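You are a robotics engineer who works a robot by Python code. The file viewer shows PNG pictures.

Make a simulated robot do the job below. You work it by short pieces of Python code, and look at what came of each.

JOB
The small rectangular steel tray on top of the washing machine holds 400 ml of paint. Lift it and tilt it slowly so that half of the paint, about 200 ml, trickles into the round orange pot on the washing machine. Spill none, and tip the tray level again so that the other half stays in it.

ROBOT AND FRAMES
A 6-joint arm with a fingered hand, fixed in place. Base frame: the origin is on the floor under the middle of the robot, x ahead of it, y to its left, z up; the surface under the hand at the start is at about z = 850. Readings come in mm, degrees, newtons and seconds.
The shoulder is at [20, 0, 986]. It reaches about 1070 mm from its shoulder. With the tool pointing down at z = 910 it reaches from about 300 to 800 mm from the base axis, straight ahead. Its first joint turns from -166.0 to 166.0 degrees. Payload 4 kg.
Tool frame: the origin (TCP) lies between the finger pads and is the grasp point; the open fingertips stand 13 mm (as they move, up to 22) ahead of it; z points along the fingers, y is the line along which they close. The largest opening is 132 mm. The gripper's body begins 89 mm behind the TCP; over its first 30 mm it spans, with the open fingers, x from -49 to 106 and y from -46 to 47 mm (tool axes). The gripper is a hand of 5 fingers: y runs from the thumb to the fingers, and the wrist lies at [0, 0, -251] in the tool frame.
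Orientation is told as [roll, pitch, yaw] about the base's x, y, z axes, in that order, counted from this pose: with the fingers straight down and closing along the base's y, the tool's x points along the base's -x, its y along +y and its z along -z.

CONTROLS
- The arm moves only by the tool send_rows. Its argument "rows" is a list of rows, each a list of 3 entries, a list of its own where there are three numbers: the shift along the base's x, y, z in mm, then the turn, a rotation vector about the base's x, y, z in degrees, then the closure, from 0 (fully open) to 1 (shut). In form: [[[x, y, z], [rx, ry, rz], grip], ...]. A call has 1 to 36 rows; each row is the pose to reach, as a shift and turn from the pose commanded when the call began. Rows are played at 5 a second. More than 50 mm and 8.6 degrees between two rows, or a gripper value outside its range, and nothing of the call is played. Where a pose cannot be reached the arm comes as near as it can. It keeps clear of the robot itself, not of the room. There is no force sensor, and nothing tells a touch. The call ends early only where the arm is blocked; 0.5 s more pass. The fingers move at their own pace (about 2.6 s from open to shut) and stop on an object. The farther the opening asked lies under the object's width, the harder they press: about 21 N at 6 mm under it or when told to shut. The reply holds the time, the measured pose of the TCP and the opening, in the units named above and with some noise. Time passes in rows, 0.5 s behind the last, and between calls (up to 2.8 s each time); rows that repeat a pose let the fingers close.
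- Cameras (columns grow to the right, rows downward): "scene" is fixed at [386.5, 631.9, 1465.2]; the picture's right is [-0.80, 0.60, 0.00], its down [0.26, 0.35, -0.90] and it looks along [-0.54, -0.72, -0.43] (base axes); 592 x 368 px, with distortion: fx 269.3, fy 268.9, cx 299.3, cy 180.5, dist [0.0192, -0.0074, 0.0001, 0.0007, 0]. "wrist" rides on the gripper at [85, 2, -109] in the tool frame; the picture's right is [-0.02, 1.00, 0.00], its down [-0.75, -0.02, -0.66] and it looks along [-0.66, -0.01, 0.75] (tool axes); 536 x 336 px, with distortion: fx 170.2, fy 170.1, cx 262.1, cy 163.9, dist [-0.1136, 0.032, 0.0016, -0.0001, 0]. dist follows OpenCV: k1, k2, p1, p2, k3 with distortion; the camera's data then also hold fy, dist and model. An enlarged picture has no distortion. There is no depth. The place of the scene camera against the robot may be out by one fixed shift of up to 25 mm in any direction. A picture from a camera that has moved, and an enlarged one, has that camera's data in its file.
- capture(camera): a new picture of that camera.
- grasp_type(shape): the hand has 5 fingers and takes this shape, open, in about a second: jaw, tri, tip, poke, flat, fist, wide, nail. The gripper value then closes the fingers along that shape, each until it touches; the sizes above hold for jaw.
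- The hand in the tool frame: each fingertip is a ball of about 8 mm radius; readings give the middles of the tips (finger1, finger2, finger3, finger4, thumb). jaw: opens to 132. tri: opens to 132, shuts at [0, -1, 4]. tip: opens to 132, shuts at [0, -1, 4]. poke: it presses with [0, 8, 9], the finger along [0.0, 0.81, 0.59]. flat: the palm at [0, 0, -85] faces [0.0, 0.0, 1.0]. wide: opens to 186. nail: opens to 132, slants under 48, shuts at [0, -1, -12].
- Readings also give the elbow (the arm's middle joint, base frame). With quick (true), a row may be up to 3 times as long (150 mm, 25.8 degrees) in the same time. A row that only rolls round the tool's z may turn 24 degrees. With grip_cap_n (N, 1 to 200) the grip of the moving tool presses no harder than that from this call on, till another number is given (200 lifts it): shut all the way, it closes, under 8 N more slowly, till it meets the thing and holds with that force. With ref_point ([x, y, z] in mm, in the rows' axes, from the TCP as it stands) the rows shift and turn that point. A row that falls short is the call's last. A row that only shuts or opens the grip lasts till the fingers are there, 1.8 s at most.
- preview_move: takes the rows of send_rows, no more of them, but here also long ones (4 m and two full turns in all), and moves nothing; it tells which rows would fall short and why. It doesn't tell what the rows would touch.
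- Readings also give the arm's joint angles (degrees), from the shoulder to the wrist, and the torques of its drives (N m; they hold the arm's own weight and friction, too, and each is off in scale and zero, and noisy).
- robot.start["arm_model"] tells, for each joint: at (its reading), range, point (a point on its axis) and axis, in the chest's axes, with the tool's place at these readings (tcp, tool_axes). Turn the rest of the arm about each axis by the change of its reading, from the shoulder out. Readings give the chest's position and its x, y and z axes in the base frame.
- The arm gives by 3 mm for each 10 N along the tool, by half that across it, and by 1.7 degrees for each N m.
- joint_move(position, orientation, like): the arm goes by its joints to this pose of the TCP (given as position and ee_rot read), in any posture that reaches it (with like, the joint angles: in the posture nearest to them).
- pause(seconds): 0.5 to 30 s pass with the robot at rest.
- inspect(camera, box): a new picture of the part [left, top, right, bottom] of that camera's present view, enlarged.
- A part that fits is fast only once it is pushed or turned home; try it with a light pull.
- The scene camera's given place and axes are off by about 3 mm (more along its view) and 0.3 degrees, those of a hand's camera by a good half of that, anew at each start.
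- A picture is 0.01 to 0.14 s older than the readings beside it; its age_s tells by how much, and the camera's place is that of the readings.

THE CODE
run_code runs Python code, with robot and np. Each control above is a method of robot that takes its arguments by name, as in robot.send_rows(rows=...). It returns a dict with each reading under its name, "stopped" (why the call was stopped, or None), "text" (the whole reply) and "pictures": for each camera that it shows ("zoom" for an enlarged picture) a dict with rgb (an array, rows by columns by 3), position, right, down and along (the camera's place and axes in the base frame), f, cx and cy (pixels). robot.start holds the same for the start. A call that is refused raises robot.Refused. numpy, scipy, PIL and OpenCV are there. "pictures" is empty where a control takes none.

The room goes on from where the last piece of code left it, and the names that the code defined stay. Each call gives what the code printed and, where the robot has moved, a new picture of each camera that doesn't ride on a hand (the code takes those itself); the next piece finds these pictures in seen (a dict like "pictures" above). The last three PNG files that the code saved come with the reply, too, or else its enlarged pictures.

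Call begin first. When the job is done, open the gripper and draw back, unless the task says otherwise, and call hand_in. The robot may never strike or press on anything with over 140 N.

Request:
begin()

```text
The code runs in /workdir/runs/start0.
time: 0.0
position: [348.7, -420.1, 1172.3]
ee_rot: [0.0, -0.1, 0.0]
grip_width: 132.2
shape: jaw
fingertips: [[34.6, 74.4, 5.3], [11.8, 74.1, 4.3], [-12.1, 74.4, 5.1], [-35.0, 73.8, 4.9], [0.0, -75.5, 2.8]]
joint angles: [52.1, 17.5, 0.0, 76.3, -0.4, 86.2, -141.7]
joint torques: [0.59, -20.87, -1.43, -8.32, 0.21, 0.51, -0.08]
elbow: [129.2, -136.8, 1408.1]
chest position: [-0.6, -0.0, 985.5]
chest axes: [[1.0, 0.0004, 0.0], [-0.0004, 1.0, 0.0], [0.0, 0.0, 1.0]]
at 0 s; pictures: scene
```

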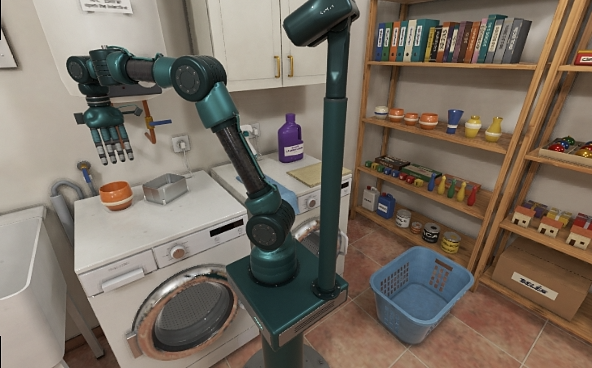

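```python
print(robot.start.keys())
print(robot.start['arm_model'])
from PIL import Image
r=robot.inspect(camera='scene', box=[70,140,230,240])
Image.fromarray(r['pictures']['zoom']['rgb']).save('z0.png')
print({k:v for k,v in r['pictures']['zoom'].items() if k!='rgb'}, r['pictures']['zoom']['rgb'].shape)
z0=r['pictures']['zoom']
r=robot.capture(camera='wrist')
w0=r['pictures']['wrist']
print({k:v for k,v in w0.items() if k!='rgb'})
Image.fromarray(w0['rgb']).resize((1072,672),Image.LANCZOS).save('w0.png')
print(r['text'])
```

```text
dict_keys(['stopped', 'text', 'time', 'position', 'ee_rot', 'grip_width', 'shape', 'fingertips', 'joint angles', 'joint torques', 'elbow', 'chest position', 'chest axes', 'pictures', 'arm_model'])
{'at': [52.07, 17.49, 0.0, 76.35, -0.39, 86.16, -141.7], 'range': [[-164.0, 164.0], [-84.0, 118.0], [0.0, 0.0], [2.0, 147.0], [-84.0, 84.0], [-115.0, 115.0], [-172.0, 172.0]], 'point': [[20.0, 0.0, -176.1], [20.0, 0.0, 0.0], [45.2, -32.3, 130.1], [127.7, -138.2, 421.6], [296.9, -355.3, 443.5], [348.9, -421.1, 437.9], [349.0, -421.1, 367.9]], 'axis': [[0.0, 0.0, -1.0], [0.7887, 0.6148, 0.0], [0.0, 0.0, 0.0], [0.7887, 0.6148, 0.0], [-0.0412, 0.0528, -0.9978], [0.7846, 0.6201, 0.0005], [0.0003, 0.0004, -1.0]], 'slides': [False, False, False, False, False, False, False], 'tcp': [349.0, -421.0, 186.5], 'tool_axes': [[-1.0, -0.0003, -0.0003], [-0.0003, 1.0, 0.0004], [0.0003, 0.0004, -1.0]]}
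{'position': array([ 386.5,  631.9, 1465.2]), 'right': array([-0.8017,  0.5977,  0.    ]), 'down': array([ 0.2591,  0.3475, -0.9012]), 'along': array([-0.5387, -0.7225, -0.4334]), 'f': 1005.3, 'cx': 849.5, 'cy': 151.2, 'age_s': 0.027} (373, 592, 3)
{'position': array([ 265.4, -419.1, 1279.4]), 'right': array([0.0178, 0.9998, 0.0013]), 'down': array([ 0.7518, -0.0142,  0.6593]), 'along': array([ 0.6591, -0.0109, -0.752 ]), 'f': 170.2, 'cx': 262.1, 'cy': 163.9, 'fy': 170.1, 'dist': array([-1.136e-01,  3.200e-02,  1.600e-03, -1.000e-04,  0.000e+00]), 'model': 'radial', 'age_s': 0.029}
taken
at 0 s; pictures: z0.png, w0.png
```

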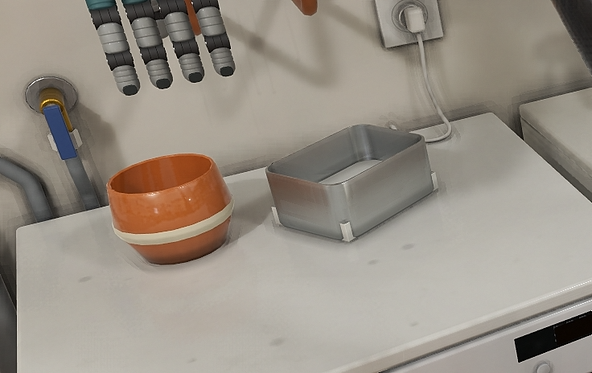

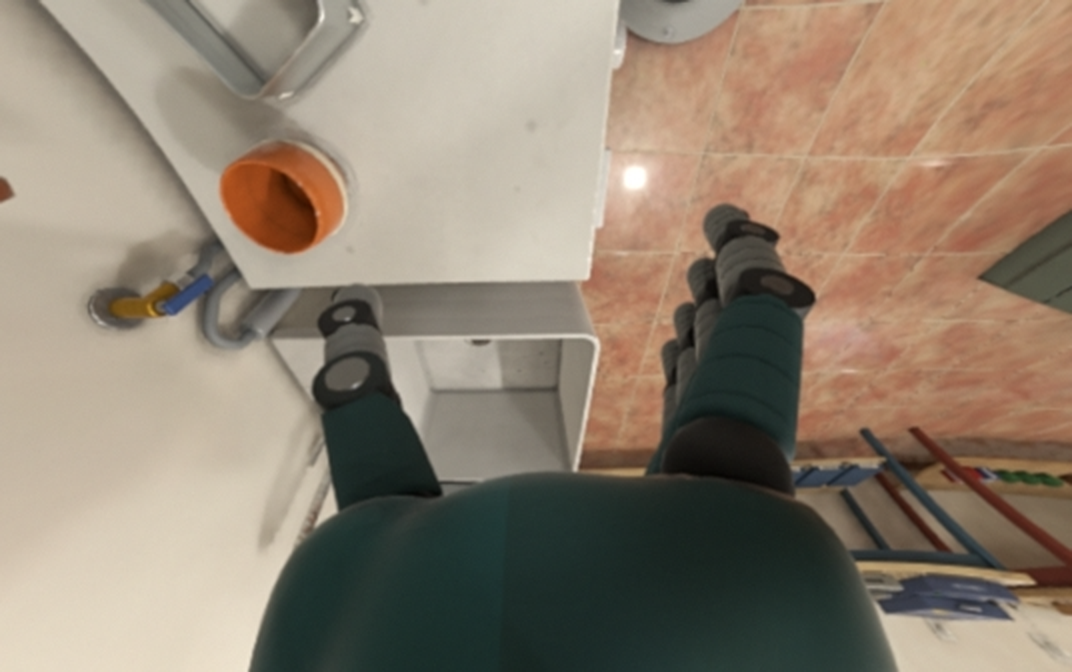

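```python
import cv2
from scipy.spatial.transform import Rotation as Rot
def ray(p,u,v):
    if 'dist' in p and p.get('dist') is not None:
        K=np.array([[p['f'],0,p['cx']],[0,p.get('fy',p['f']),p['cy']],[0,0,1]])
        xy=cv2.undistortPointsIter(np.array([[[u,v]]],float),K,np.array(p['dist']),None,None,(3,100,1e-9))[0,0]
    else:
        xy=np.array([(u-p['cx'])/p['f'],(v-p['cy'])/p['f']])
    d=xy[0]*np.array(p['right'])+xy[1]*np.array(p['down'])+np.array(p['along'])
    return np.array(p['position'],float), d/np.linalg.norm(d)
def onz(p,u,v,z):
    o,d=ray(p,u,v); return o+d*(z-o[2])/d[2]
def proj(p,P):
    P=np.atleast_2d(np.array(P,float))-np.array(p['position'])
    M=np.linalg.inv(np.array([p['right'],p['down'],p['along']]).T)
    c=P@M.T
    x=c[:,0]/c[:,2]; y=c[:,1]/c[:,2]
    if p.get('dist') is not None:
        k1,k2,p1,p2,k3=p['dist']; r2=x*x+y*y; s=1+k1*r2+k2*r2*r2+k3*r2**3
        x,y=x*s+2*p1*x*y+p2*(r2+2*x*x), y*s+p1*(r2+2*y*y)+2*p2*x*y
    return np.stack([p['f']*x+p['cx'],p.get('fy',p['f'])*y+p['cy']],1)
def tri(rs):
    A=np.zeros((3,3));b=np.zeros(3)
    for o,d in rs:
        M=np.eye(3)-np.outer(d,d);A+=M;b+=M@o
    X=np.linalg.solve(A,b)
    return X,[np.linalg.norm(np.cross(X-o,d)) for o,d in rs]
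def zoom(cam,box,name=None,scale=1):
    p=robot.inspect(camera=cam,box=box)['pictures']['zoom']
    if name:
        im=Image.fromarray(p['rgb']); im.resize((int(im.width*scale),int(im.height*scale)),Image.LANCZOS).save(name)
    return p
def cap(cam,name=None,scale=2):
    p=robot.capture(camera=cam)['pictures'][cam]
    if name:
        im=Image.fromarray(p['rgb']); im.resize((int(im.width*scale),int(im.height*scale)),Image.LANCZOS).save(name)
    return p
np.set_printoptions(precision=1,suppress=True)
for n,(u,v) in dict(c1=(280,225),c2=(348,241),c3=(436,191),potb=(175,258)).items(): print(n,onz(z0,u,v,850))
print('washer corners',onz(z0,17,228,850),onz(z0,492,113,850), onz(w0,589/2,279/2,850), onz(w0,250/2,288/2,850))
z1=zoom('scene',[135,165,195,210],'z1.png',2)
z2=zoom('scene',[85,170,145,215],'z2.png',2)
z3=zoom('wrist',[60,0,210,135],'z3.png',2)
```

```text
c1 [ 305.8 -643.4  850. ]
c2 [ 248.1 -552.8  850. ]
c3 [ 125.9 -620.   850. ]
potb [ 417.6 -631.4  850. ]
washer corners [ 564.1 -826.8  850. ] [ -19.5 -829.6  850. ] [ 546.2 -326.4  850. ] [ 546.8 -867.3  850. ]
at 0 s; pictures: z1.png, z2.png, z3.png
```

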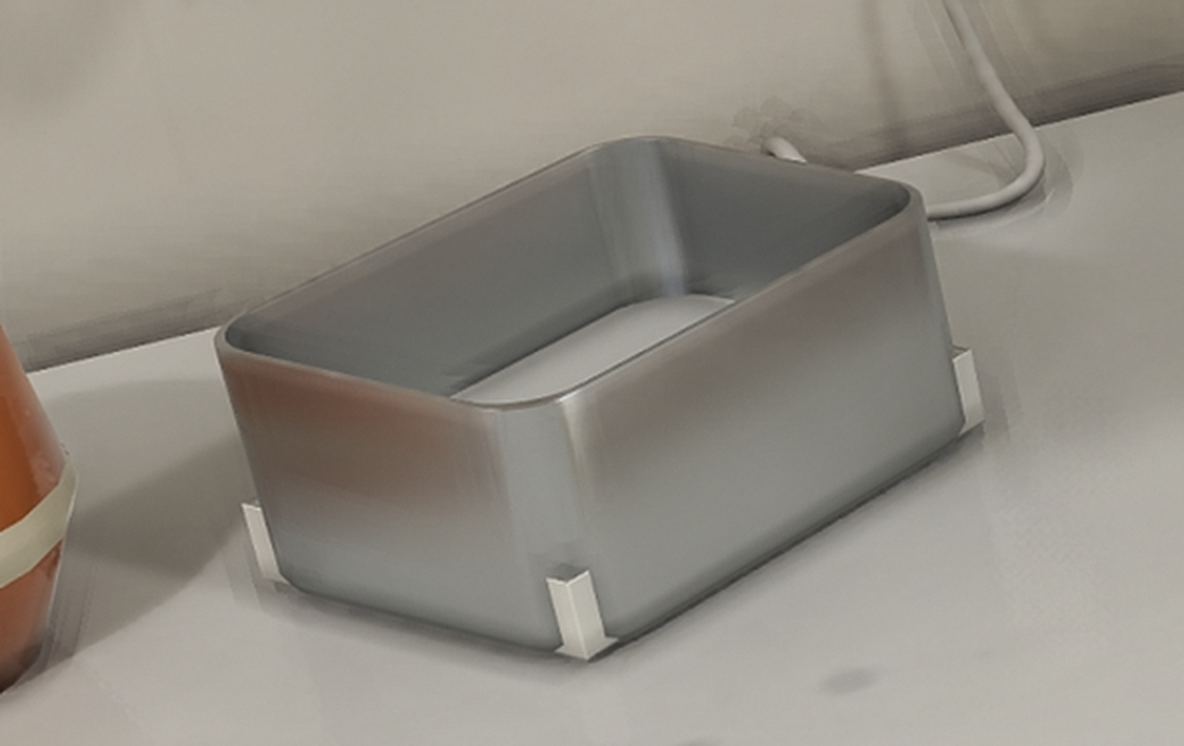

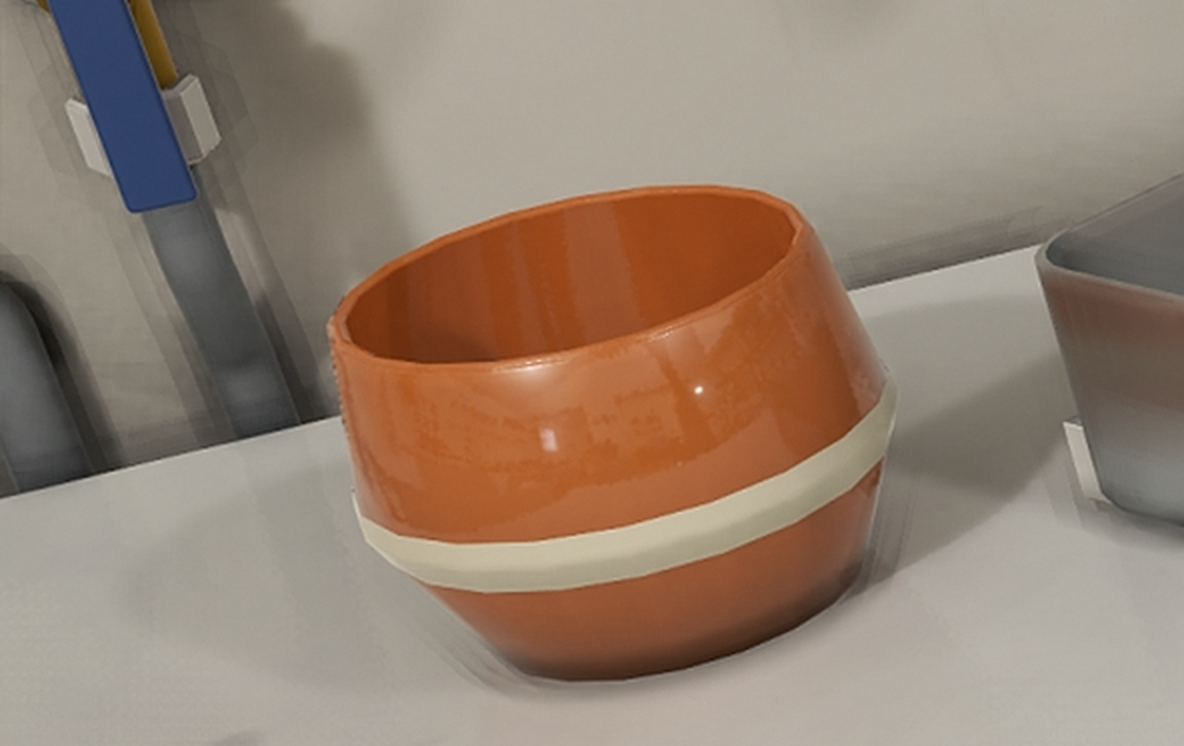

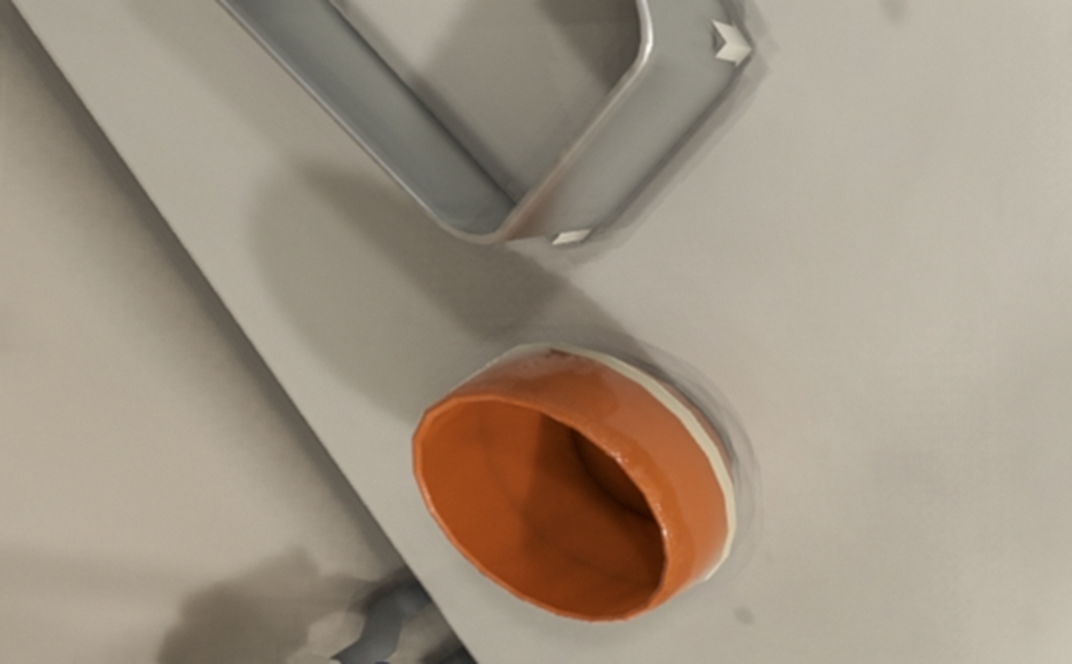

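```python
z4=zoom('scene',[20,0,260,170],'z4.png',2)
print(z4['rgb'].shape)
s0=cap('scene','s0.png',2)
```

```text
(373, 592, 3)
at 0 s; pictures: z4.png, s0.png
```

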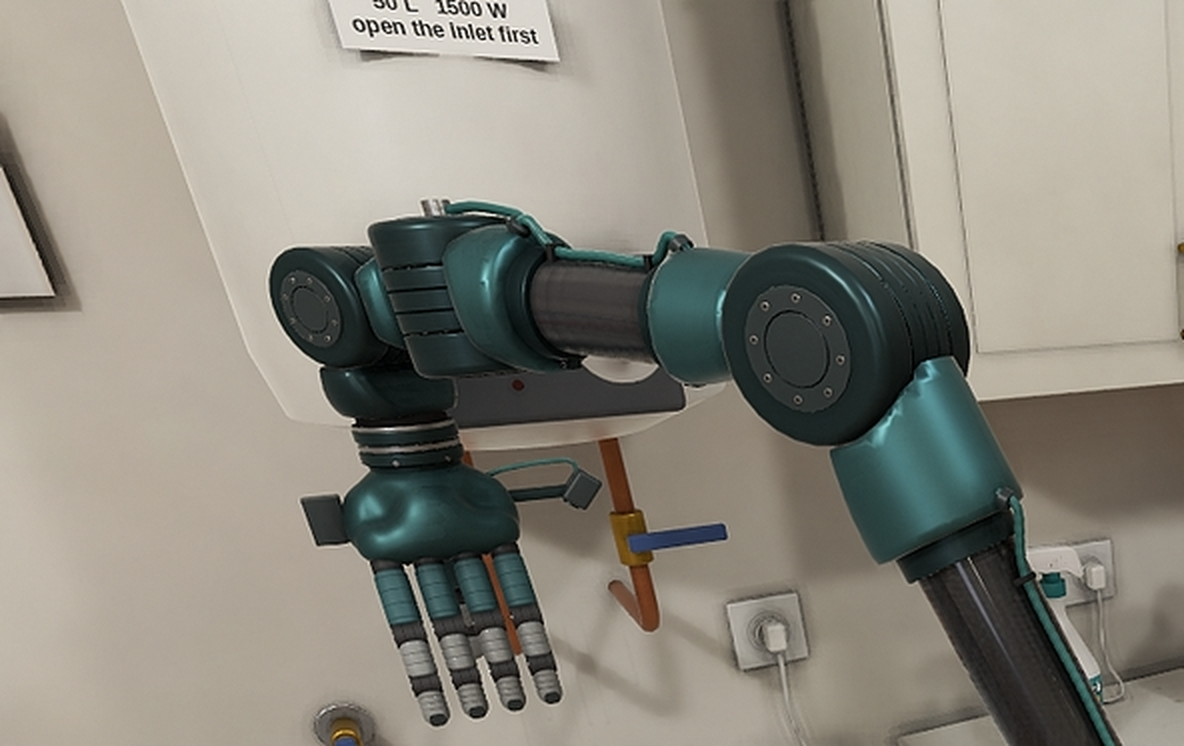

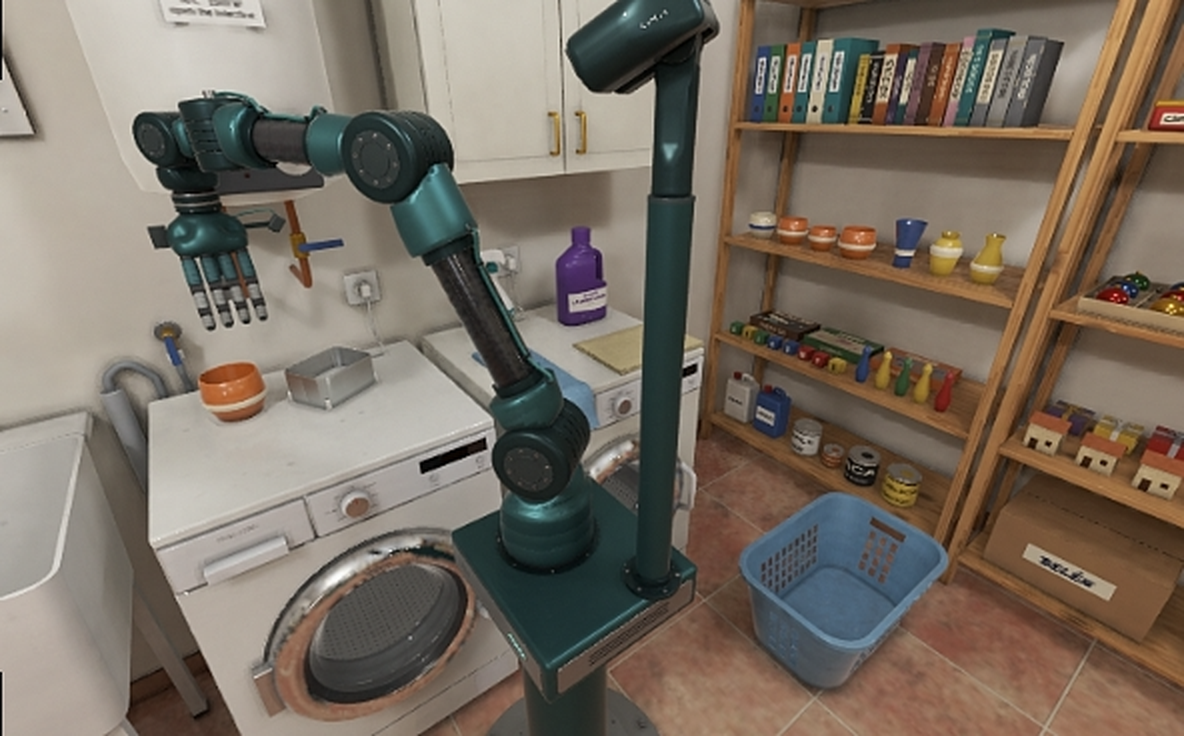

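```python
R0=np.diag([-1.,1,-1])
def rpy2R(rpy): return Rot.from_euler('xyz',rpy,degrees=True).as_matrix()@R0
def R2rpy(R): return Rot.from_matrix(R@R0.T).as_euler('xyz',degrees=True)
def rv(v): return Rot.from_rotvec(np.array(v,float),degrees=True).as_matrix()
AM=robot.start['arm_model']
CH=np.array([0,0,985.8])
def fk(q,full=False):
    R=np.eye(3);t=np.zeros(3);pts=[]
    for i in range(7):
        p=np.array(AM['point'][i]);a=np.array(AM['axis'][i])
        pts.append(R@p+t+CH)
        if np.linalg.norm(a)<.5: continue
        Ri=rv(a/np.linalg.norm(a)*(q[i]-AM['at'][i]))
        t=R@(p-Ri@p)+t;R=R@Ri
    P=R@np.array(AM['tcp'])+t+CH; Rt=R@np.array(AM['tool_axes']).T
    return (P,Rt,pts) if full else (P,Rt)
from scipy.optimize import least_squares
IDX=[0,1,3,4,5,6]
def ik(P,R,q0):
    def f(x):
        q=np.zeros(7);q[IDX]=x;p,r=fk(q)
        return np.r_[p-P,Rot.from_matrix(r@R.T).as_rotvec(degrees=True)*5]
    s=least_squares(f,np.array(q0,float)[IDX]);q=np.zeros(7);q[IDX]=s.x
    return q,np.linalg.norm(s.fun)
class S: pass
S.P=np.array([348.9,-420.6,1172.3]);S.R=R0.copy();S.g=0.;S.last=robot.start
def show(r):
    print('t',r['time'],'pos',r['position'],'rot',r['ee_rot'],'w',r['grip_width'],'stop',r['stopped']);print('  q',r['joint angles'],'tq',r['joint torques'])
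def send(poses,verbose=True,**kw):
    # poses: list of (P,R,g) absolute
    for k in range(0,len(poses),36):
        ch=poses[k:k+36]
        rows=[[list(map(float,P-S.P)),list(map(float,Rot.from_matrix(R@S.R.T).as_rotvec(degrees=True))),float(g)] for P,R,g in ch]
        r=robot.send_rows(rows=rows,**kw); S.last=r
        S.P,S.R,S.g=np.array(ch[-1][0],float),ch[-1][1].copy(),ch[-1][2]
        if r['stopped']:
            print('STOPPED',r['text']); return r
    if verbose: show(r)
    return r
def path(P,R,g=None,v=25,w=5,P0=None,Rs=None,smooth=True,n=None):
    P=np.array(P,float); P0=S.P if P0 is None else P0; Rs=S.R if Rs is None else Rs
    g=S.g if g is None else g
    d=Rot.from_matrix(R@Rs.T).as_rotvec(degrees=True)
    if n is None: n=max(1,int(np.ceil(max(np.linalg.norm(P-P0)/v,np.linalg.norm(d)/w)*(1.57 if smooth else 1))))
    ss=np.arange(1,n+1)/n
    if smooth: ss=(1-np.cos(np.pi*ss))/2
    return [(P0+(P-P0)*s,rv(d*s)@Rs,g) for s in ss]
def go(P,R,g=None,v=35,w=7,**kw): return send(path(P,R,g,v,w),**kw)
q=np.array(robot.start['joint angles'])
print(fk(q)[0])
Pt=np.array([300,-420,1172.]);Rt=rpy2R([0,0,-90])
print(ik(Pt,Rt,q))
r=go(Pt,Rt)
w1=cap('wrist','w1.png')
```

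```text
[ 348.8 -421.2 1172.5]
(array([ 56.3,  13.5,   0. ,  82.2,   0. ,  84.3, -56.3]), np.float64(4.724728687779183e-12))
t 4.5 pos [299.3, -419.7, 1172.7] rot [-0.2, -0.2, -90.0] w 132.2 stop None
  q [56.0, 13.4, 0.0, 82.2, 1.5, 84.2, -57.5] tq [0.93, -17.59, -1.46, -8.52, 0.33, 0.21, -0.17]
at 5 s; pictures: scene, w1.png
```

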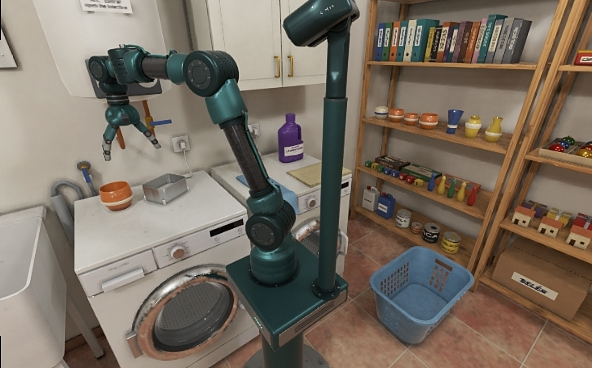

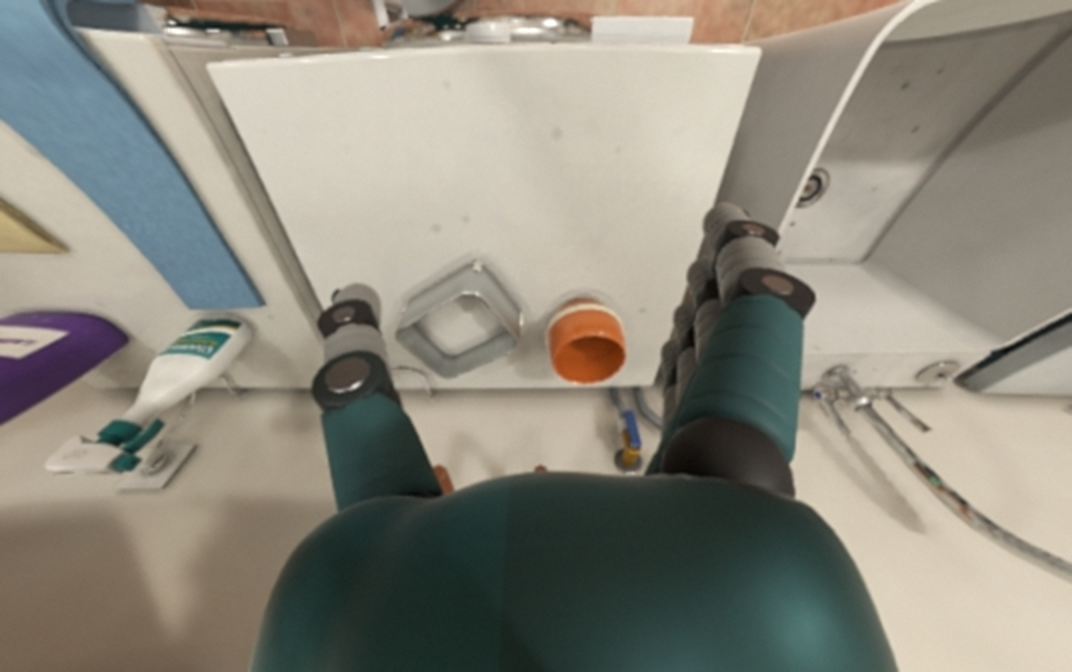

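```python
zA=zoom('wrist',[190,115,325,200],'zA.png',2)
sB=zoom('scene',[50,40,210,160],'sB.png',2)
Rt=rv([-55,0,0])@rpy2R([0,0,-90])
print(Rt)
for Pt in ([330,-400,1120],[300,-450,1100]):
    print(ik(np.array(Pt,float),Rt,S.last['joint angles']))
```

```text
[[-0.   1.   0. ]
 [ 0.6  0.  -0.8]
 [-0.8 -0.  -0.6]]
(array([ 21.6,   5.1,   0. , 123.5,  52.1,  15.1, -53.1]), np.float64(4.192418712327864e-11))
(array([ 31.9,   6.3,   0. , 125. ,  44.6,   8.4, -55.6]), np.float64(4.940808897816992e-12))
at 5 s; pictures: zA.png, sB.png
```

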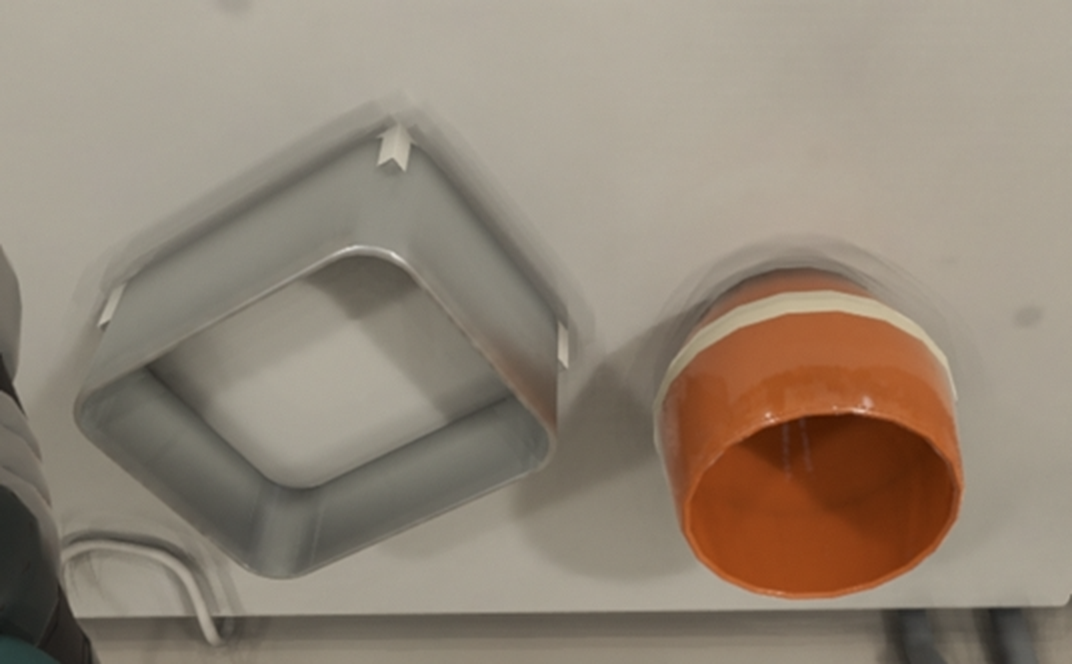

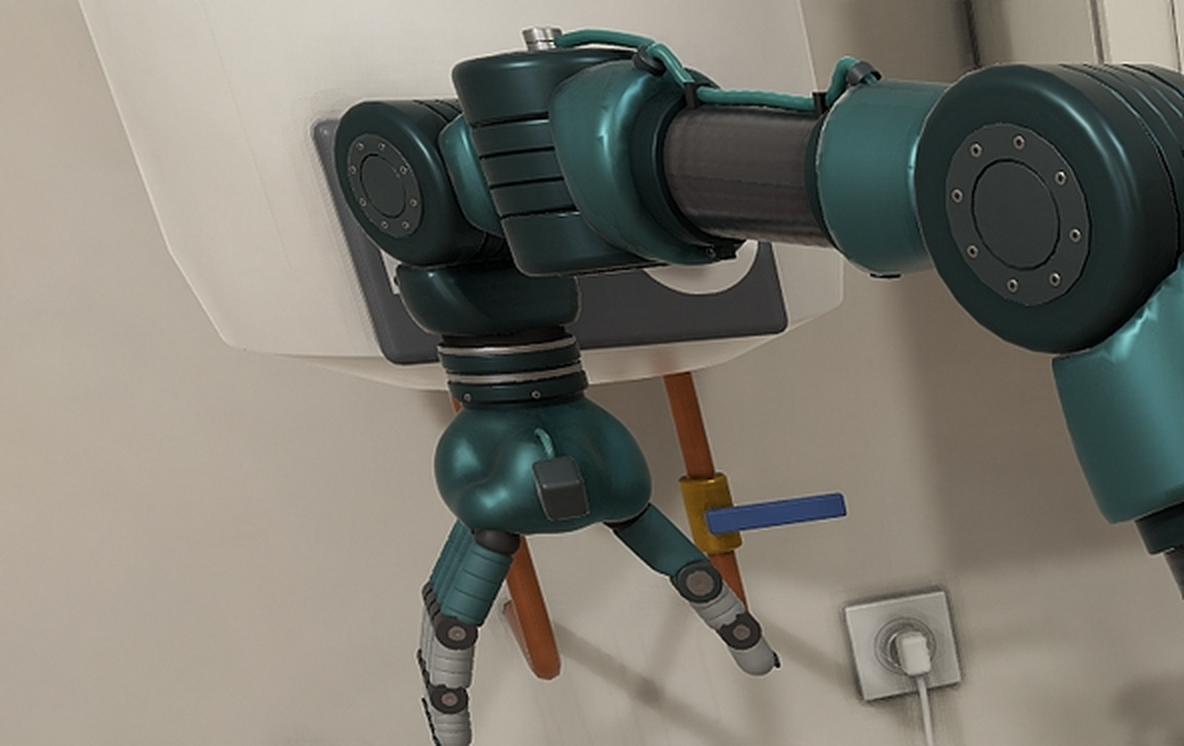

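```python
Rt=rv([-40,0,0])@rpy2R([0,0,-90]);Pt=np.array([280,-430,1130.])
print(ik(Pt,Rt,S.last['joint angles']))
r=go(Pt,Rt)
w2=cap('wrist','w2.png')
sC=zoom('scene',[50,40,210,160],'sC.png',2)
zB=zoom('wrist',[190,0,340,95],'zB.png',2)
```

```text
(array([ 38.4,   0.9,   0. , 115.8,  35.7,  30.3, -65.9]), np.float64(2.25498915949999e-12))
t 6.7 pos [280.1, -430.1, 1130.5] rot [-0.1, -40.2, -89.9] w 132.2 stop None
  q [38.3, 0.9, 0.0, 115.8, 35.9, 30.3, -65.9] tq [-0.03, -13.32, -1.45, -8.62, 1.0, -0.28, -0.03]
at 7 s; pictures: scene, w2.png, sC.png, zB.png
```

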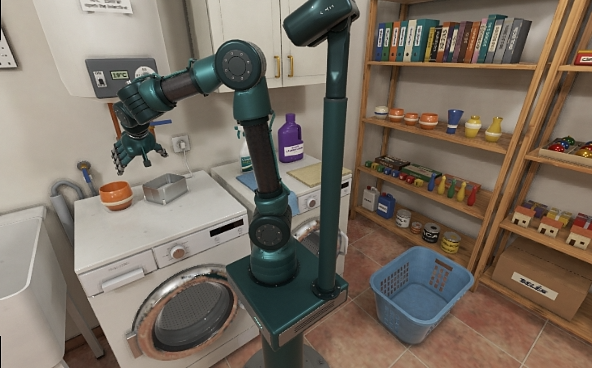

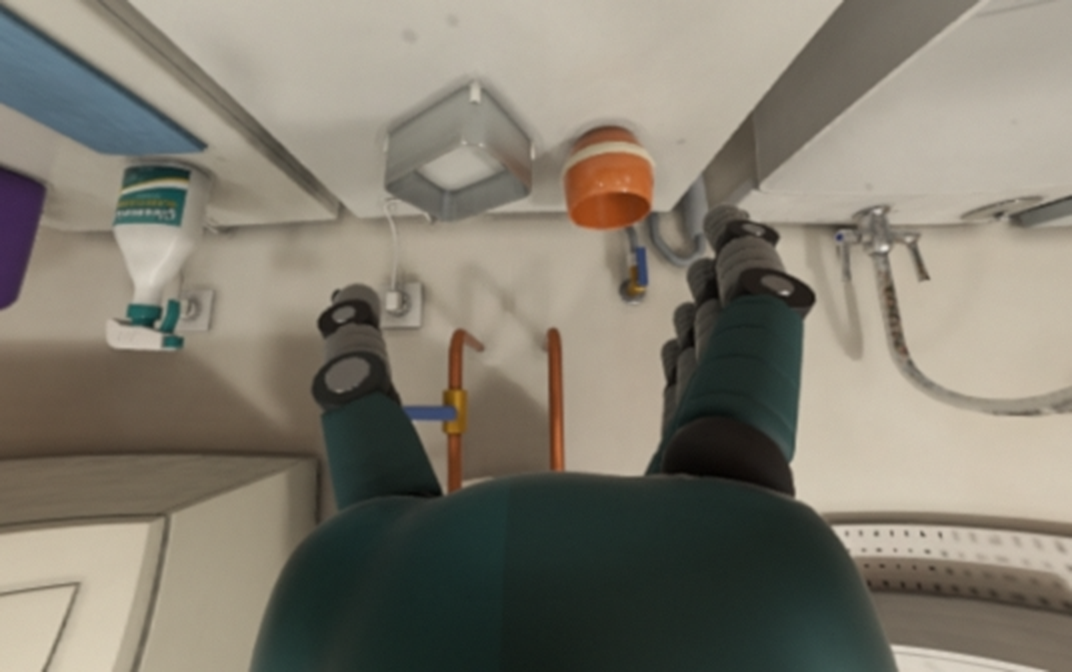

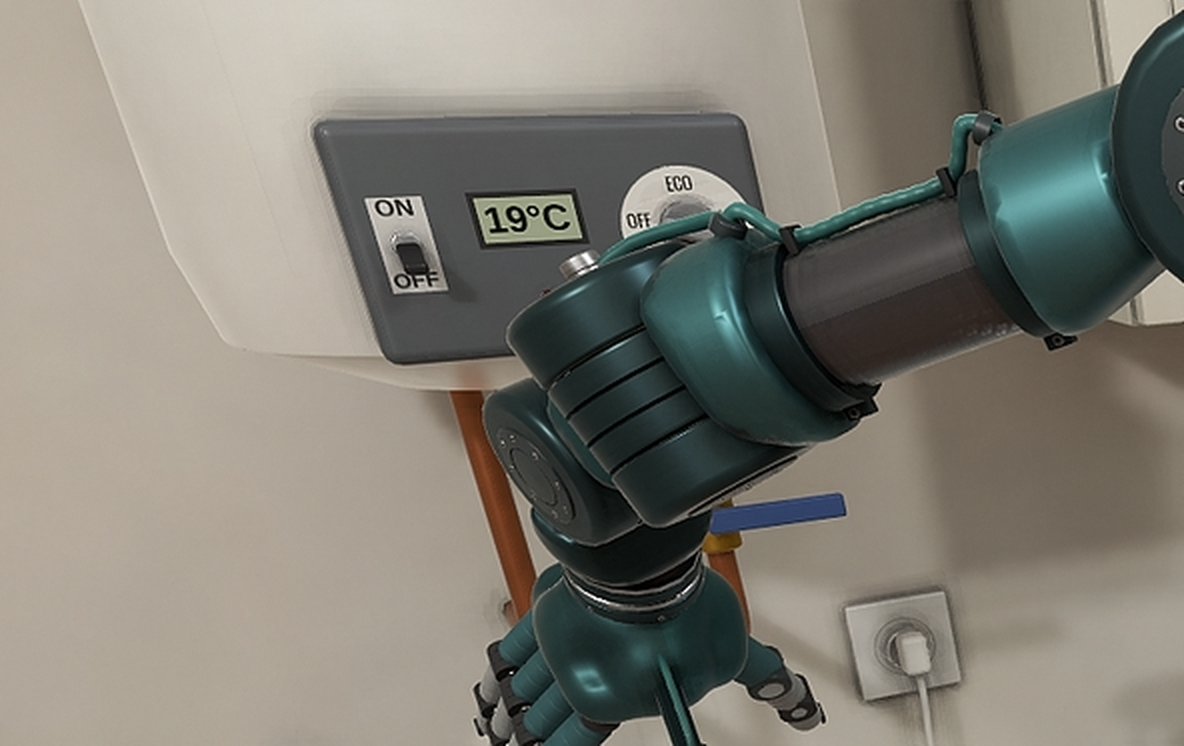

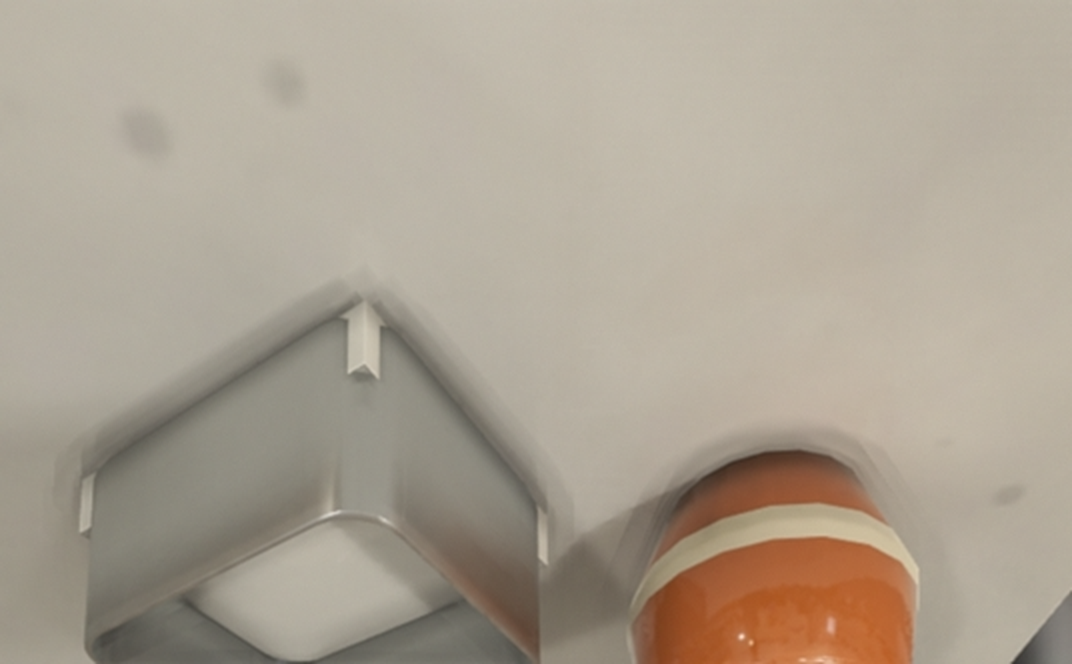

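```python
def r2(p,u,v,s=2): return ray(p,(u+.5)/s-.5,(v+.5)/s-.5)
obs={'c2b':[(zA,397,123),(zB,365,301),(z3,750,48)],'c2t':[(zA,393,160),(zB,363,365),(z3,723,38)],
'c1b':[(zA,567,323),(zB,548,510),(z3,588,235)],'c1t':[(zA,568,366),(zB,547,562),(z3,555,243)],
'c3b':[(zA,113,287),(zB,82,477)],'c3t':[(zA,98,322),(zB,79,531)]}
sc={'c2b':(587,659),'c2t':(569,585),'c1b':(268,582),'c1t':(243,506),'c3b':(983,421),'c3t':(972,349)}
for k,o in obs.items():
    X,e=tri([r2(*a) for a in o]); oo,d=r2(z1,*sc[k]); off=(X-oo)-d*np.dot(X-oo,d)
    print(k,X,np.array(e),'scene off',off, 'with scene',tri([r2(*a) for a in o]+[(oo,d)])[0])
print('valve',tri([r2(w2,455,412),r2(sC,712,518)]))
print('pipe bend R',tri([r2(w2,458,333),r2(z4,648,625)]))
print('pipe bend L',tri([r2(w2,553,332),r2(sB,547,672)]))
print('plug',tri([r2(w2,400,298),r2(sB,912,650)]))
print('cab corner', r2(w2,168,515))
Rt=rv([-75,0,0])@rpy2R([0,0,-90]);Pt=np.array([330,-450,1170.])
print(ik(Pt,Rt,S.last['joint angles']))
```

```text
c2b [ 232.3 -570.6  866.4] [1.3 0.6 0.7] scene off [-14.2  -9.6  21.6] with scene [ 232.5 -585.8  838.3]
c2t [ 231.9 -572.4  887.8] [1.1 0.5 0.7] scene off [-14.2  -9.   21.3] with scene [ 232.1 -587.5  861.3]
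c1b [ 291.  -664.8  866.6] [0.5 1.  0.6] scene off [-16.8  -8.8  20.5] with scene [ 295.3 -689.1  835.7]
c1t [ 291.3 -668.4  887.8] [1.3 0.6 0.8] scene off [-17.1  -8.   19.5] with scene [ 295.7 -692.2  859.3]
c3b [ 107.5 -646.9  861.6] [0.6 0.6] scene off [-11.2  -6.5  18.1] with scene [ 104.3 -661.3  841.7]
c3t [ 108.6 -645.3  886.4] [0.5 0.5] scene off [-9.6 -6.6 18.3] with scene [ 104.6 -660.3  866.7]
valve (array([ 212.1, -635.4, 1190.6]), [np.float64(5.202181968041613), np.float64(5.202181968041588)])
pipe bend R (array([ 221.6, -597.2, 1118.3]), [np.float64(5.159458133451508), np.float64(5.159458133451317)])
pipe bend L (array([ 320.9, -723.2, 1090.7]), [np.float64(11.645629137702093), np.float64(11.645629137702306)])
plug (array([  64.3, -839. , 1018.6]), [np.float64(1.7978091449006044), np.float64(1.7978091449006466)])
cab corner (array([ 282. , -293.7, 1158.7]), array([-0.7, -0.6,  0.3]))
(array([ 22.1,   9.9,   0. , 125.3,  63.8,  -4.3, -48.7]), np.float64(2.6044601418747002e-12))
at 7 s; pictures: none, as the robot has not moved
```

```python
Rt=rv([-75,0,0])@rpy2R([0,0,-90]);Pt=np.array([400,-400,1200.])
print(ik(Pt,Rt,S.last['joint angles']))
r=go(Pt,Rt)
w3=cap('wrist','w3.png')
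Rt=rv([0,0,-20])@rv([-75,0,0])@rpy2R([0,0,-90]);Pt=np.array([480,-400,1300.])
print(ik(Pt,Rt,S.last['joint angles']))
r=go(Pt,Rt)
w4=cap('wrist','w4.png')
sD=zoom('scene',[50,40,210,160],'sD.png',2)
```

```text
(array([ 11.3,  13.3,   0. , 115.1,  72. ,   4.9, -52.3]), np.float64(5.151179017031711e-11))
t 8.8 pos [400.0, -400.7, 1201.1] rot [0.5, -75.1, -90.4] w 132.2 stop None
  q [11.3, 13.1, 0.0, 115.0, 71.9, 5.0, -52.5] tq [0.01, -16.84, -1.54, -7.53, 1.94, -0.56, -0.01]
(array([  9.2,  37. ,   0. ,  52.9, 100.8,  15. , -90.1]), np.float64(3.0451453768323386e-13))
t 9.7 pos [438.7, -401.7, 1248.1] rot [0.4, -74.4, -99.8] w 132.2 stop None
  q [9.7, 21.6, 0.0, 92.2, 83.3, 14.1, -65.3] tq [0.93, -21.19, -2.07, -7.95, 1.42, -0.84, 0.0]
at 10 s; pictures: scene, w3.png, w4.png, sD.png
```

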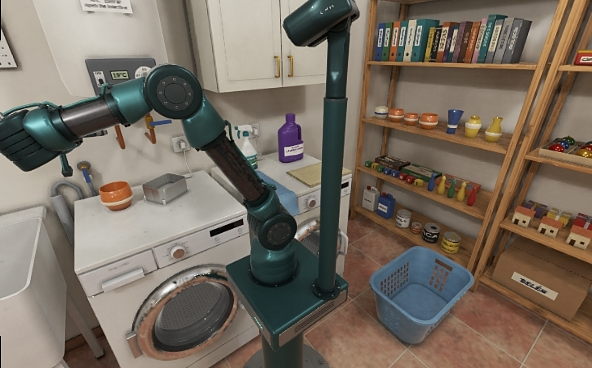

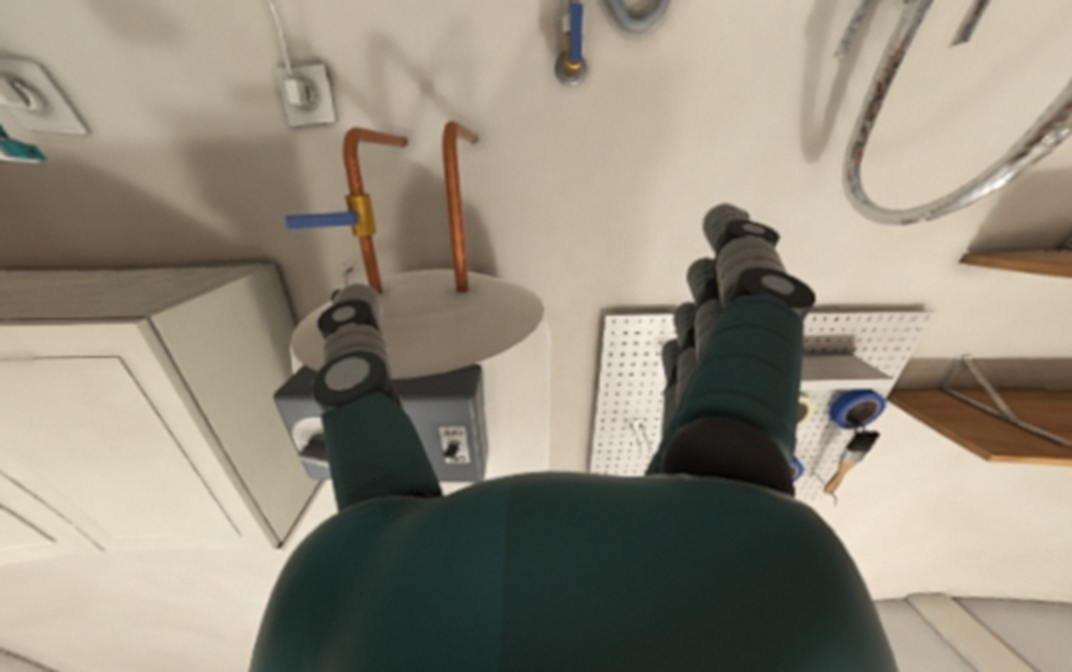

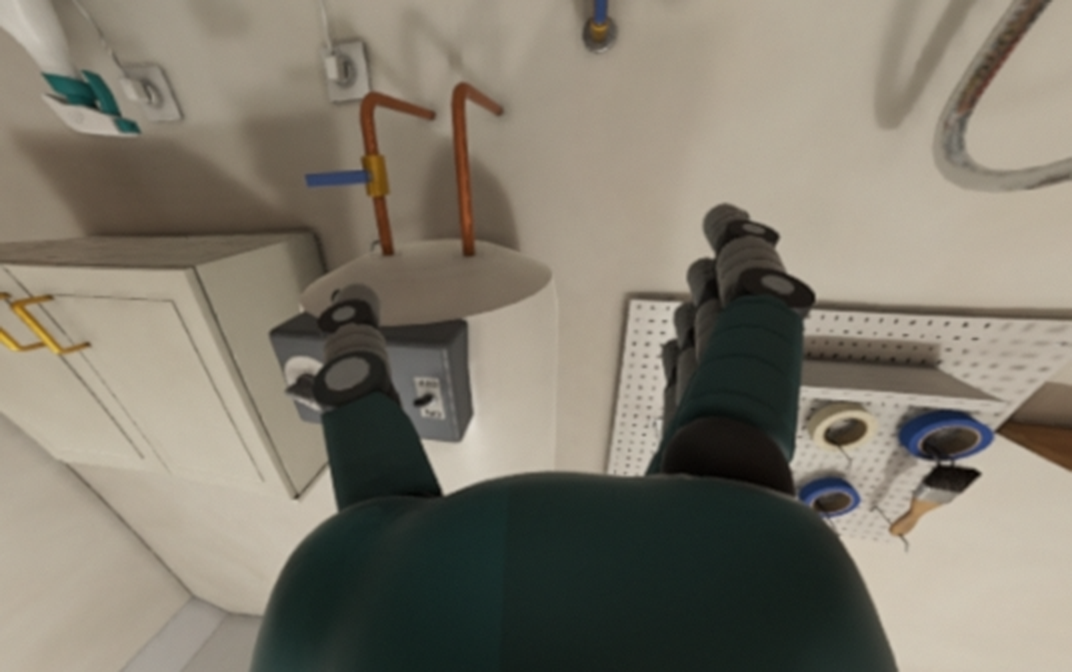

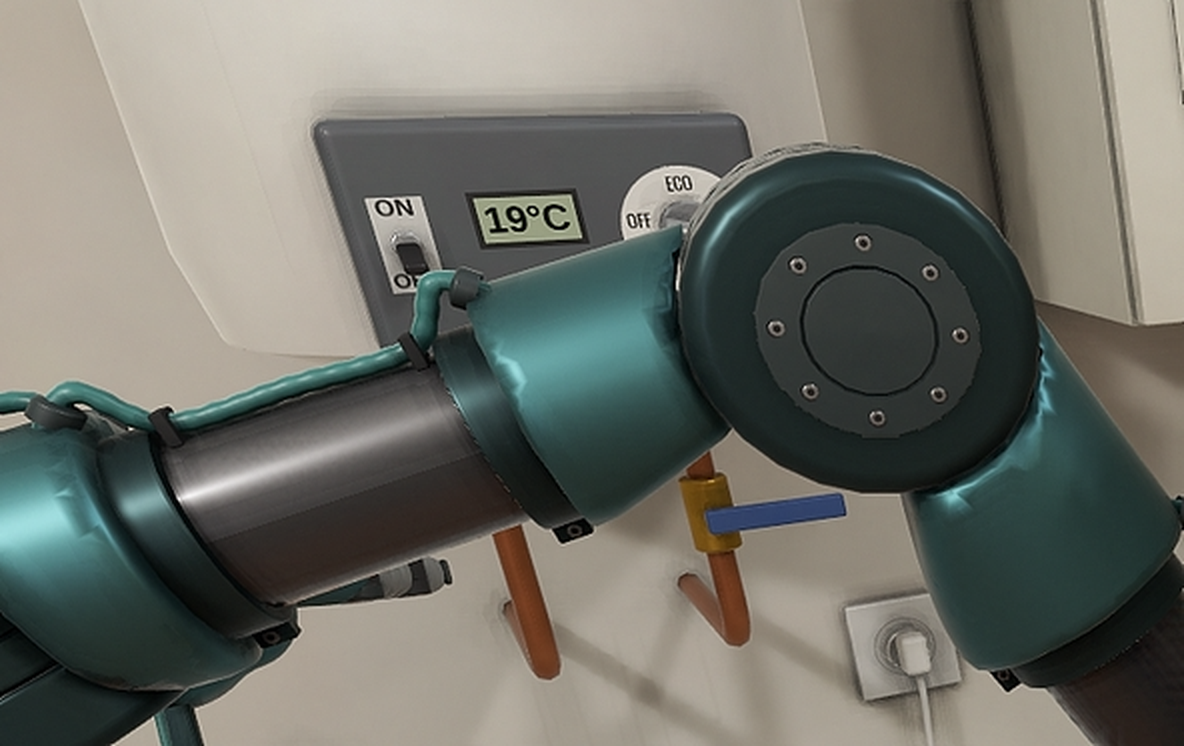

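```python
print(S.last['text'])
def sync(r=None):
    r=S.last if r is None else r
    S.P=np.array(r['position'],float);S.R=rpy2R(r['ee_rot'])
sync()
obs={'valve':[(w2,455,412),(w3,361,214),(w4,375,175)],'bendR':[(w2,458,335),(w3,353,135),(w4,371,99)],'bendL':[(w2,553,333),(w3,451,128),(w4,461,90)],
'wallR':[(w2,482,348),(w3,405,142),(w4,434,116)],'plug':[(w2,398,298),(w3,295,90),(w4,336,68)],'lever':[(w3,287,221),(w4,307,180)],
'pipetopR':[(w3,376,292),(w4,388,254)],'pipetopL':[(w3,462,290),(w4,469,254)],'panelL':[(w3,472,388),(w4,447,349)],'panelR':[(w3,276,395),(w4,271,331)],'switch':[(w3,450,447),(w4,422,401)],'cab':[(w2,168,515),(w3,150,318),(w4,194,267)]}
scs={'valve':(sD,710,514),'bendR':(sD,737,635),'bendL':(sD,547,668),'wallR':(sD,686,582),'plug':(sD,915,652),'lever':(sD,843,503),'panelL':(sC,392,361),'switch':(sD,413,258),'panelR':(sB,786,330),'cab':(sD,1135,324)}
for k,o in obs.items():
    X,e=tri([r2(*a) for a in o]); s=''
    if k in scs:
        oo,d=r2(*scs[k]); off=(X-oo)-d*np.dot(X-oo,d); s=('scene off',off)
    print(k,X,np.array(e),s)
```

```text
time: 9.7
position: [438.7, -401.7, 1248.1]
ee_rot: [0.4, -74.4, -99.8]
grip_width: 132.2
shape: jaw
fingertips: [[34.6, 74.4, 5.3], [11.8, 74.1, 4.3], [-12.1, 74.4, 5.1], [-35.0, 73.8, 4.9], [0.0, -75.5, 2.8]]
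joint angles: [9.7, 21.6, 0.0, 92.2, 83.3, 14.1, -65.3]
joint torques: [0.93, -21.19, -2.07, -7.95, 1.42, -0.84, 0.0]
elbow: [224.4, -36.7, 1393.9]
out of reach, approached as far as the arm can: row 4 (row 4: joint 4 at its end (1 is at the shoulder); short by 33.0 mm and 5.0 degrees)
joints allow a turn about the tool's z of: [230.0, -100.0]
chest position: [-0.6, -0.0, 985.5]
chest axes: [[1.0, 0.0, -0.0001], [0.0, 1.0, 0.0], [0.0001, 0.0, 1.0]]
valve [ 193.3 -698.6 1193.6] [1.4 1.8 0.8] ('scene off', array([-16. ,  -0.4,  12. ]))
bendR [ 191.  -719.9 1101.1] [0.4 1.6 1.7] ('scene off', array([-17.1,  -1.4,  13.1]))
bendL [ 311.6 -719.  1100.8] [0.9 1.9 2.3] ('scene off', array([-17.9,  -2.9,  13. ]))
wallR [ 195.6 -903.6 1099.7] [0.3 1.4 1.2] ('scene off', array([-15.5,  -1.4,  13. ]))
plug [  58.  -845.2 1021.6] [3.1 2.  4.5] ('scene off', array([-2.7, -1.9,  8.3]))
lever [ 111.9 -670.5 1192.8] [1.6 1.6] ('scene off', array([-15.5,   0.9,  10. ]))
pipetopR [ 190.4 -703.2 1298.2] [1.1 1.1] 
pipetopL [ 311.6 -700.1 1297.2] [0.5 0.5] 
panelL [ 342.9 -535.2 1342.8] [5.1 5.1] ('scene off', array([-23.3,  -2.4,  22.7]))
panelR [ 160.1 -514.9 1330.5] [0.4 0.4] ('scene off', array([-9.9,  0.8,  8.3]))
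switch [ 323.1 -504.8 1385.6] [2. 2.] ('scene off', array([-21. ,  -0.2,  11.7]))
cab [-110.  -645.6 1302.6] [0.7 1.9 1.3] ('scene off', array([-14.6,   3.8,  12.3]))
at 10 s; pictures: none, as the robot has not moved
```

```python
def reach(poses,q0=None,pr=True):
    q=np.array(S.last['joint angles']) if q0 is None else q0; qs=[]
    for P,R,g in poses:
        q,e=ik(P,R,q); qs.append(q)
    qs=np.array(qs); rg=np.array(AM['range']); m=np.minimum(qs-rg[:,0],rg[:,1]-qs)[:,IDX].min()
    if pr: print('min margin',round(m,1),'end',qs[-1])
    return m,qs
Pt=np.array([450,-200,1130.]);Rt=rv([18,0,0])@rpy2R([0,0,-90])
P1=np.array([420,-370,1150.]);R1=rv([-30,0,0])@rpy2R([0,0,-90])
pp=path(P1,R1,v=35,w=7)+path(Pt,Rt,P0=P1,Rs=R1,v=35,w=7)
m,qs=reach(pp)
print(qs[:,4])
if m>0:
    r=send(pp)
    sE=cap('scene')
    c=proj(sE,S.P+S.R@[0,0,-50])[0];print(c)
    box=[int(c[0]-60),int(c[1]-45),int(c[0]+60),int(c[1]+45)]
    h1=zoom('scene',box,'h1.png',2)
    r=send([(S.P,S.R,0.12)]*3);print(r['fingertips'])
    h2=zoom('scene',box,'h2.png',2)
    r=robot.grasp_type(shape='wide');print(r['text'])
    h3=zoom('scene',box,'h3.png',2)
```

```text
min margin -20.2 end [  42.    28.1    0.    70.8 -104.2   76.3   61.1]
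[  82.7   81.1   78.5   75.    70.7   65.7   60.4   55.1   50.5   47.4
   46.2   45.8   44.6   42.    37.2   27.7    9.9  -19.   -54.1  -86.
 -101.3 -104.2]
at 10 s; pictures: none, as the robot has not moved
```

```python
def frame(z,xh):
    z=np.array(z,float);z/=np.linalg.norm(z);x=np.array(xh,float);x-=z*(x@z);x/=np.linalg.norm(x)
    return np.array([x,np.cross(z,x),z]).T
Pt=np.array([500,-300,1080.]);Rt=frame([0.7,-0.1,-0.6],[0,0.9,0.35])
pp=path(Pt,Rt,v=35,w=7)
m,qs=reach(pp)
print(qs[:,4])
if m>0:
    r=send(pp)
    sE=cap('scene')
    c=proj(sE,S.P+S.R@[0,0,-50])[0];print(c)
    box=[max(0,int(c[0]-55)),int(c[1]-40),int(c[0]+55),int(c[1]+40)]
    h1=zoom('scene',box,'h1.png',2); rh1=S.last
    r=send([(S.P,S.R,0.12)]*3);print(r['fingertips']); rh2=r
    h2=zoom('scene',box,'h2.png',2)
    r=robot.grasp_type(shape='wide');print(r['text']); rh3=r
    h3=zoom('scene',box,'h3.png',2)
```

```text
min margin 1.1 end [ 49.4   8.    0.  121.4 -30.5   7.9 -13.3]
[ 82.9  81.9  80.1  77.5  73.9  69.4  63.6  56.6  48.4  39.1  29.1  18.9
   9.1  -0.   -8.  -14.9 -20.5 -24.9 -28.  -29.9 -30.5]
t 14.4 pos [499.8, -298.7, 1081.2] rot [48.8, 8.8, -106.1] w 132.2 stop None
  q [49.0, 7.7, 0.0, 121.1, -29.9, 8.4, -12.8] tq [1.27, -14.8, -1.32, -9.16, -0.5, -0.67, -0.04]
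[ 86. 186.]
t 15.9 pos [499.7, -299.0, 1081.0] rot [48.8, 8.8, -106.1] w 116.3 stop None
  q [49.1, 7.7, 0.0, 121.1, -30.0, 8.4, -12.8] tq [0.79, -16.01, -1.28, -8.82, -0.6, -0.77, -0.16]
[[34.9, 66.6, 6.1], [11.4, 65.4, 6.4], [-11.7, 66.0, 6.7], [-34.9, 65.9, 6.6], [-0.4, -66.7, 3.2]]
time: 16.8
position: [499.7, -299.0, 1081.0]
ee_rot: [48.8, 8.8, -106.1]
grip_width: 183.7
shape: wide
fingertips: [[35.0, 101.0, -12.1], [12.5, 100.9, -11.5], [-11.9, 101.5, -12.2], [-35.3, 101.0, -11.9], [-0.3, -99.3, -13.3]]
joint angles: [49.1, 7.7, 0.0, 121.1, -30.0, 8.4, -12.8]
joint torques: [0.82, -16.04, -0.97, -8.97, -0.55, -0.7, -0.04]
elbow: [86.6, -74.4, 1432.8]
chest position: [-0.6, -0.0, 985.5]
chest axes: [[1.0, 0.0, 0.0], [0.0, 1.0, 0.0], [0.0, 0.0, 1.0]]
at 17 s; pictures: scene, h1.png, h2.png, h3.png
```

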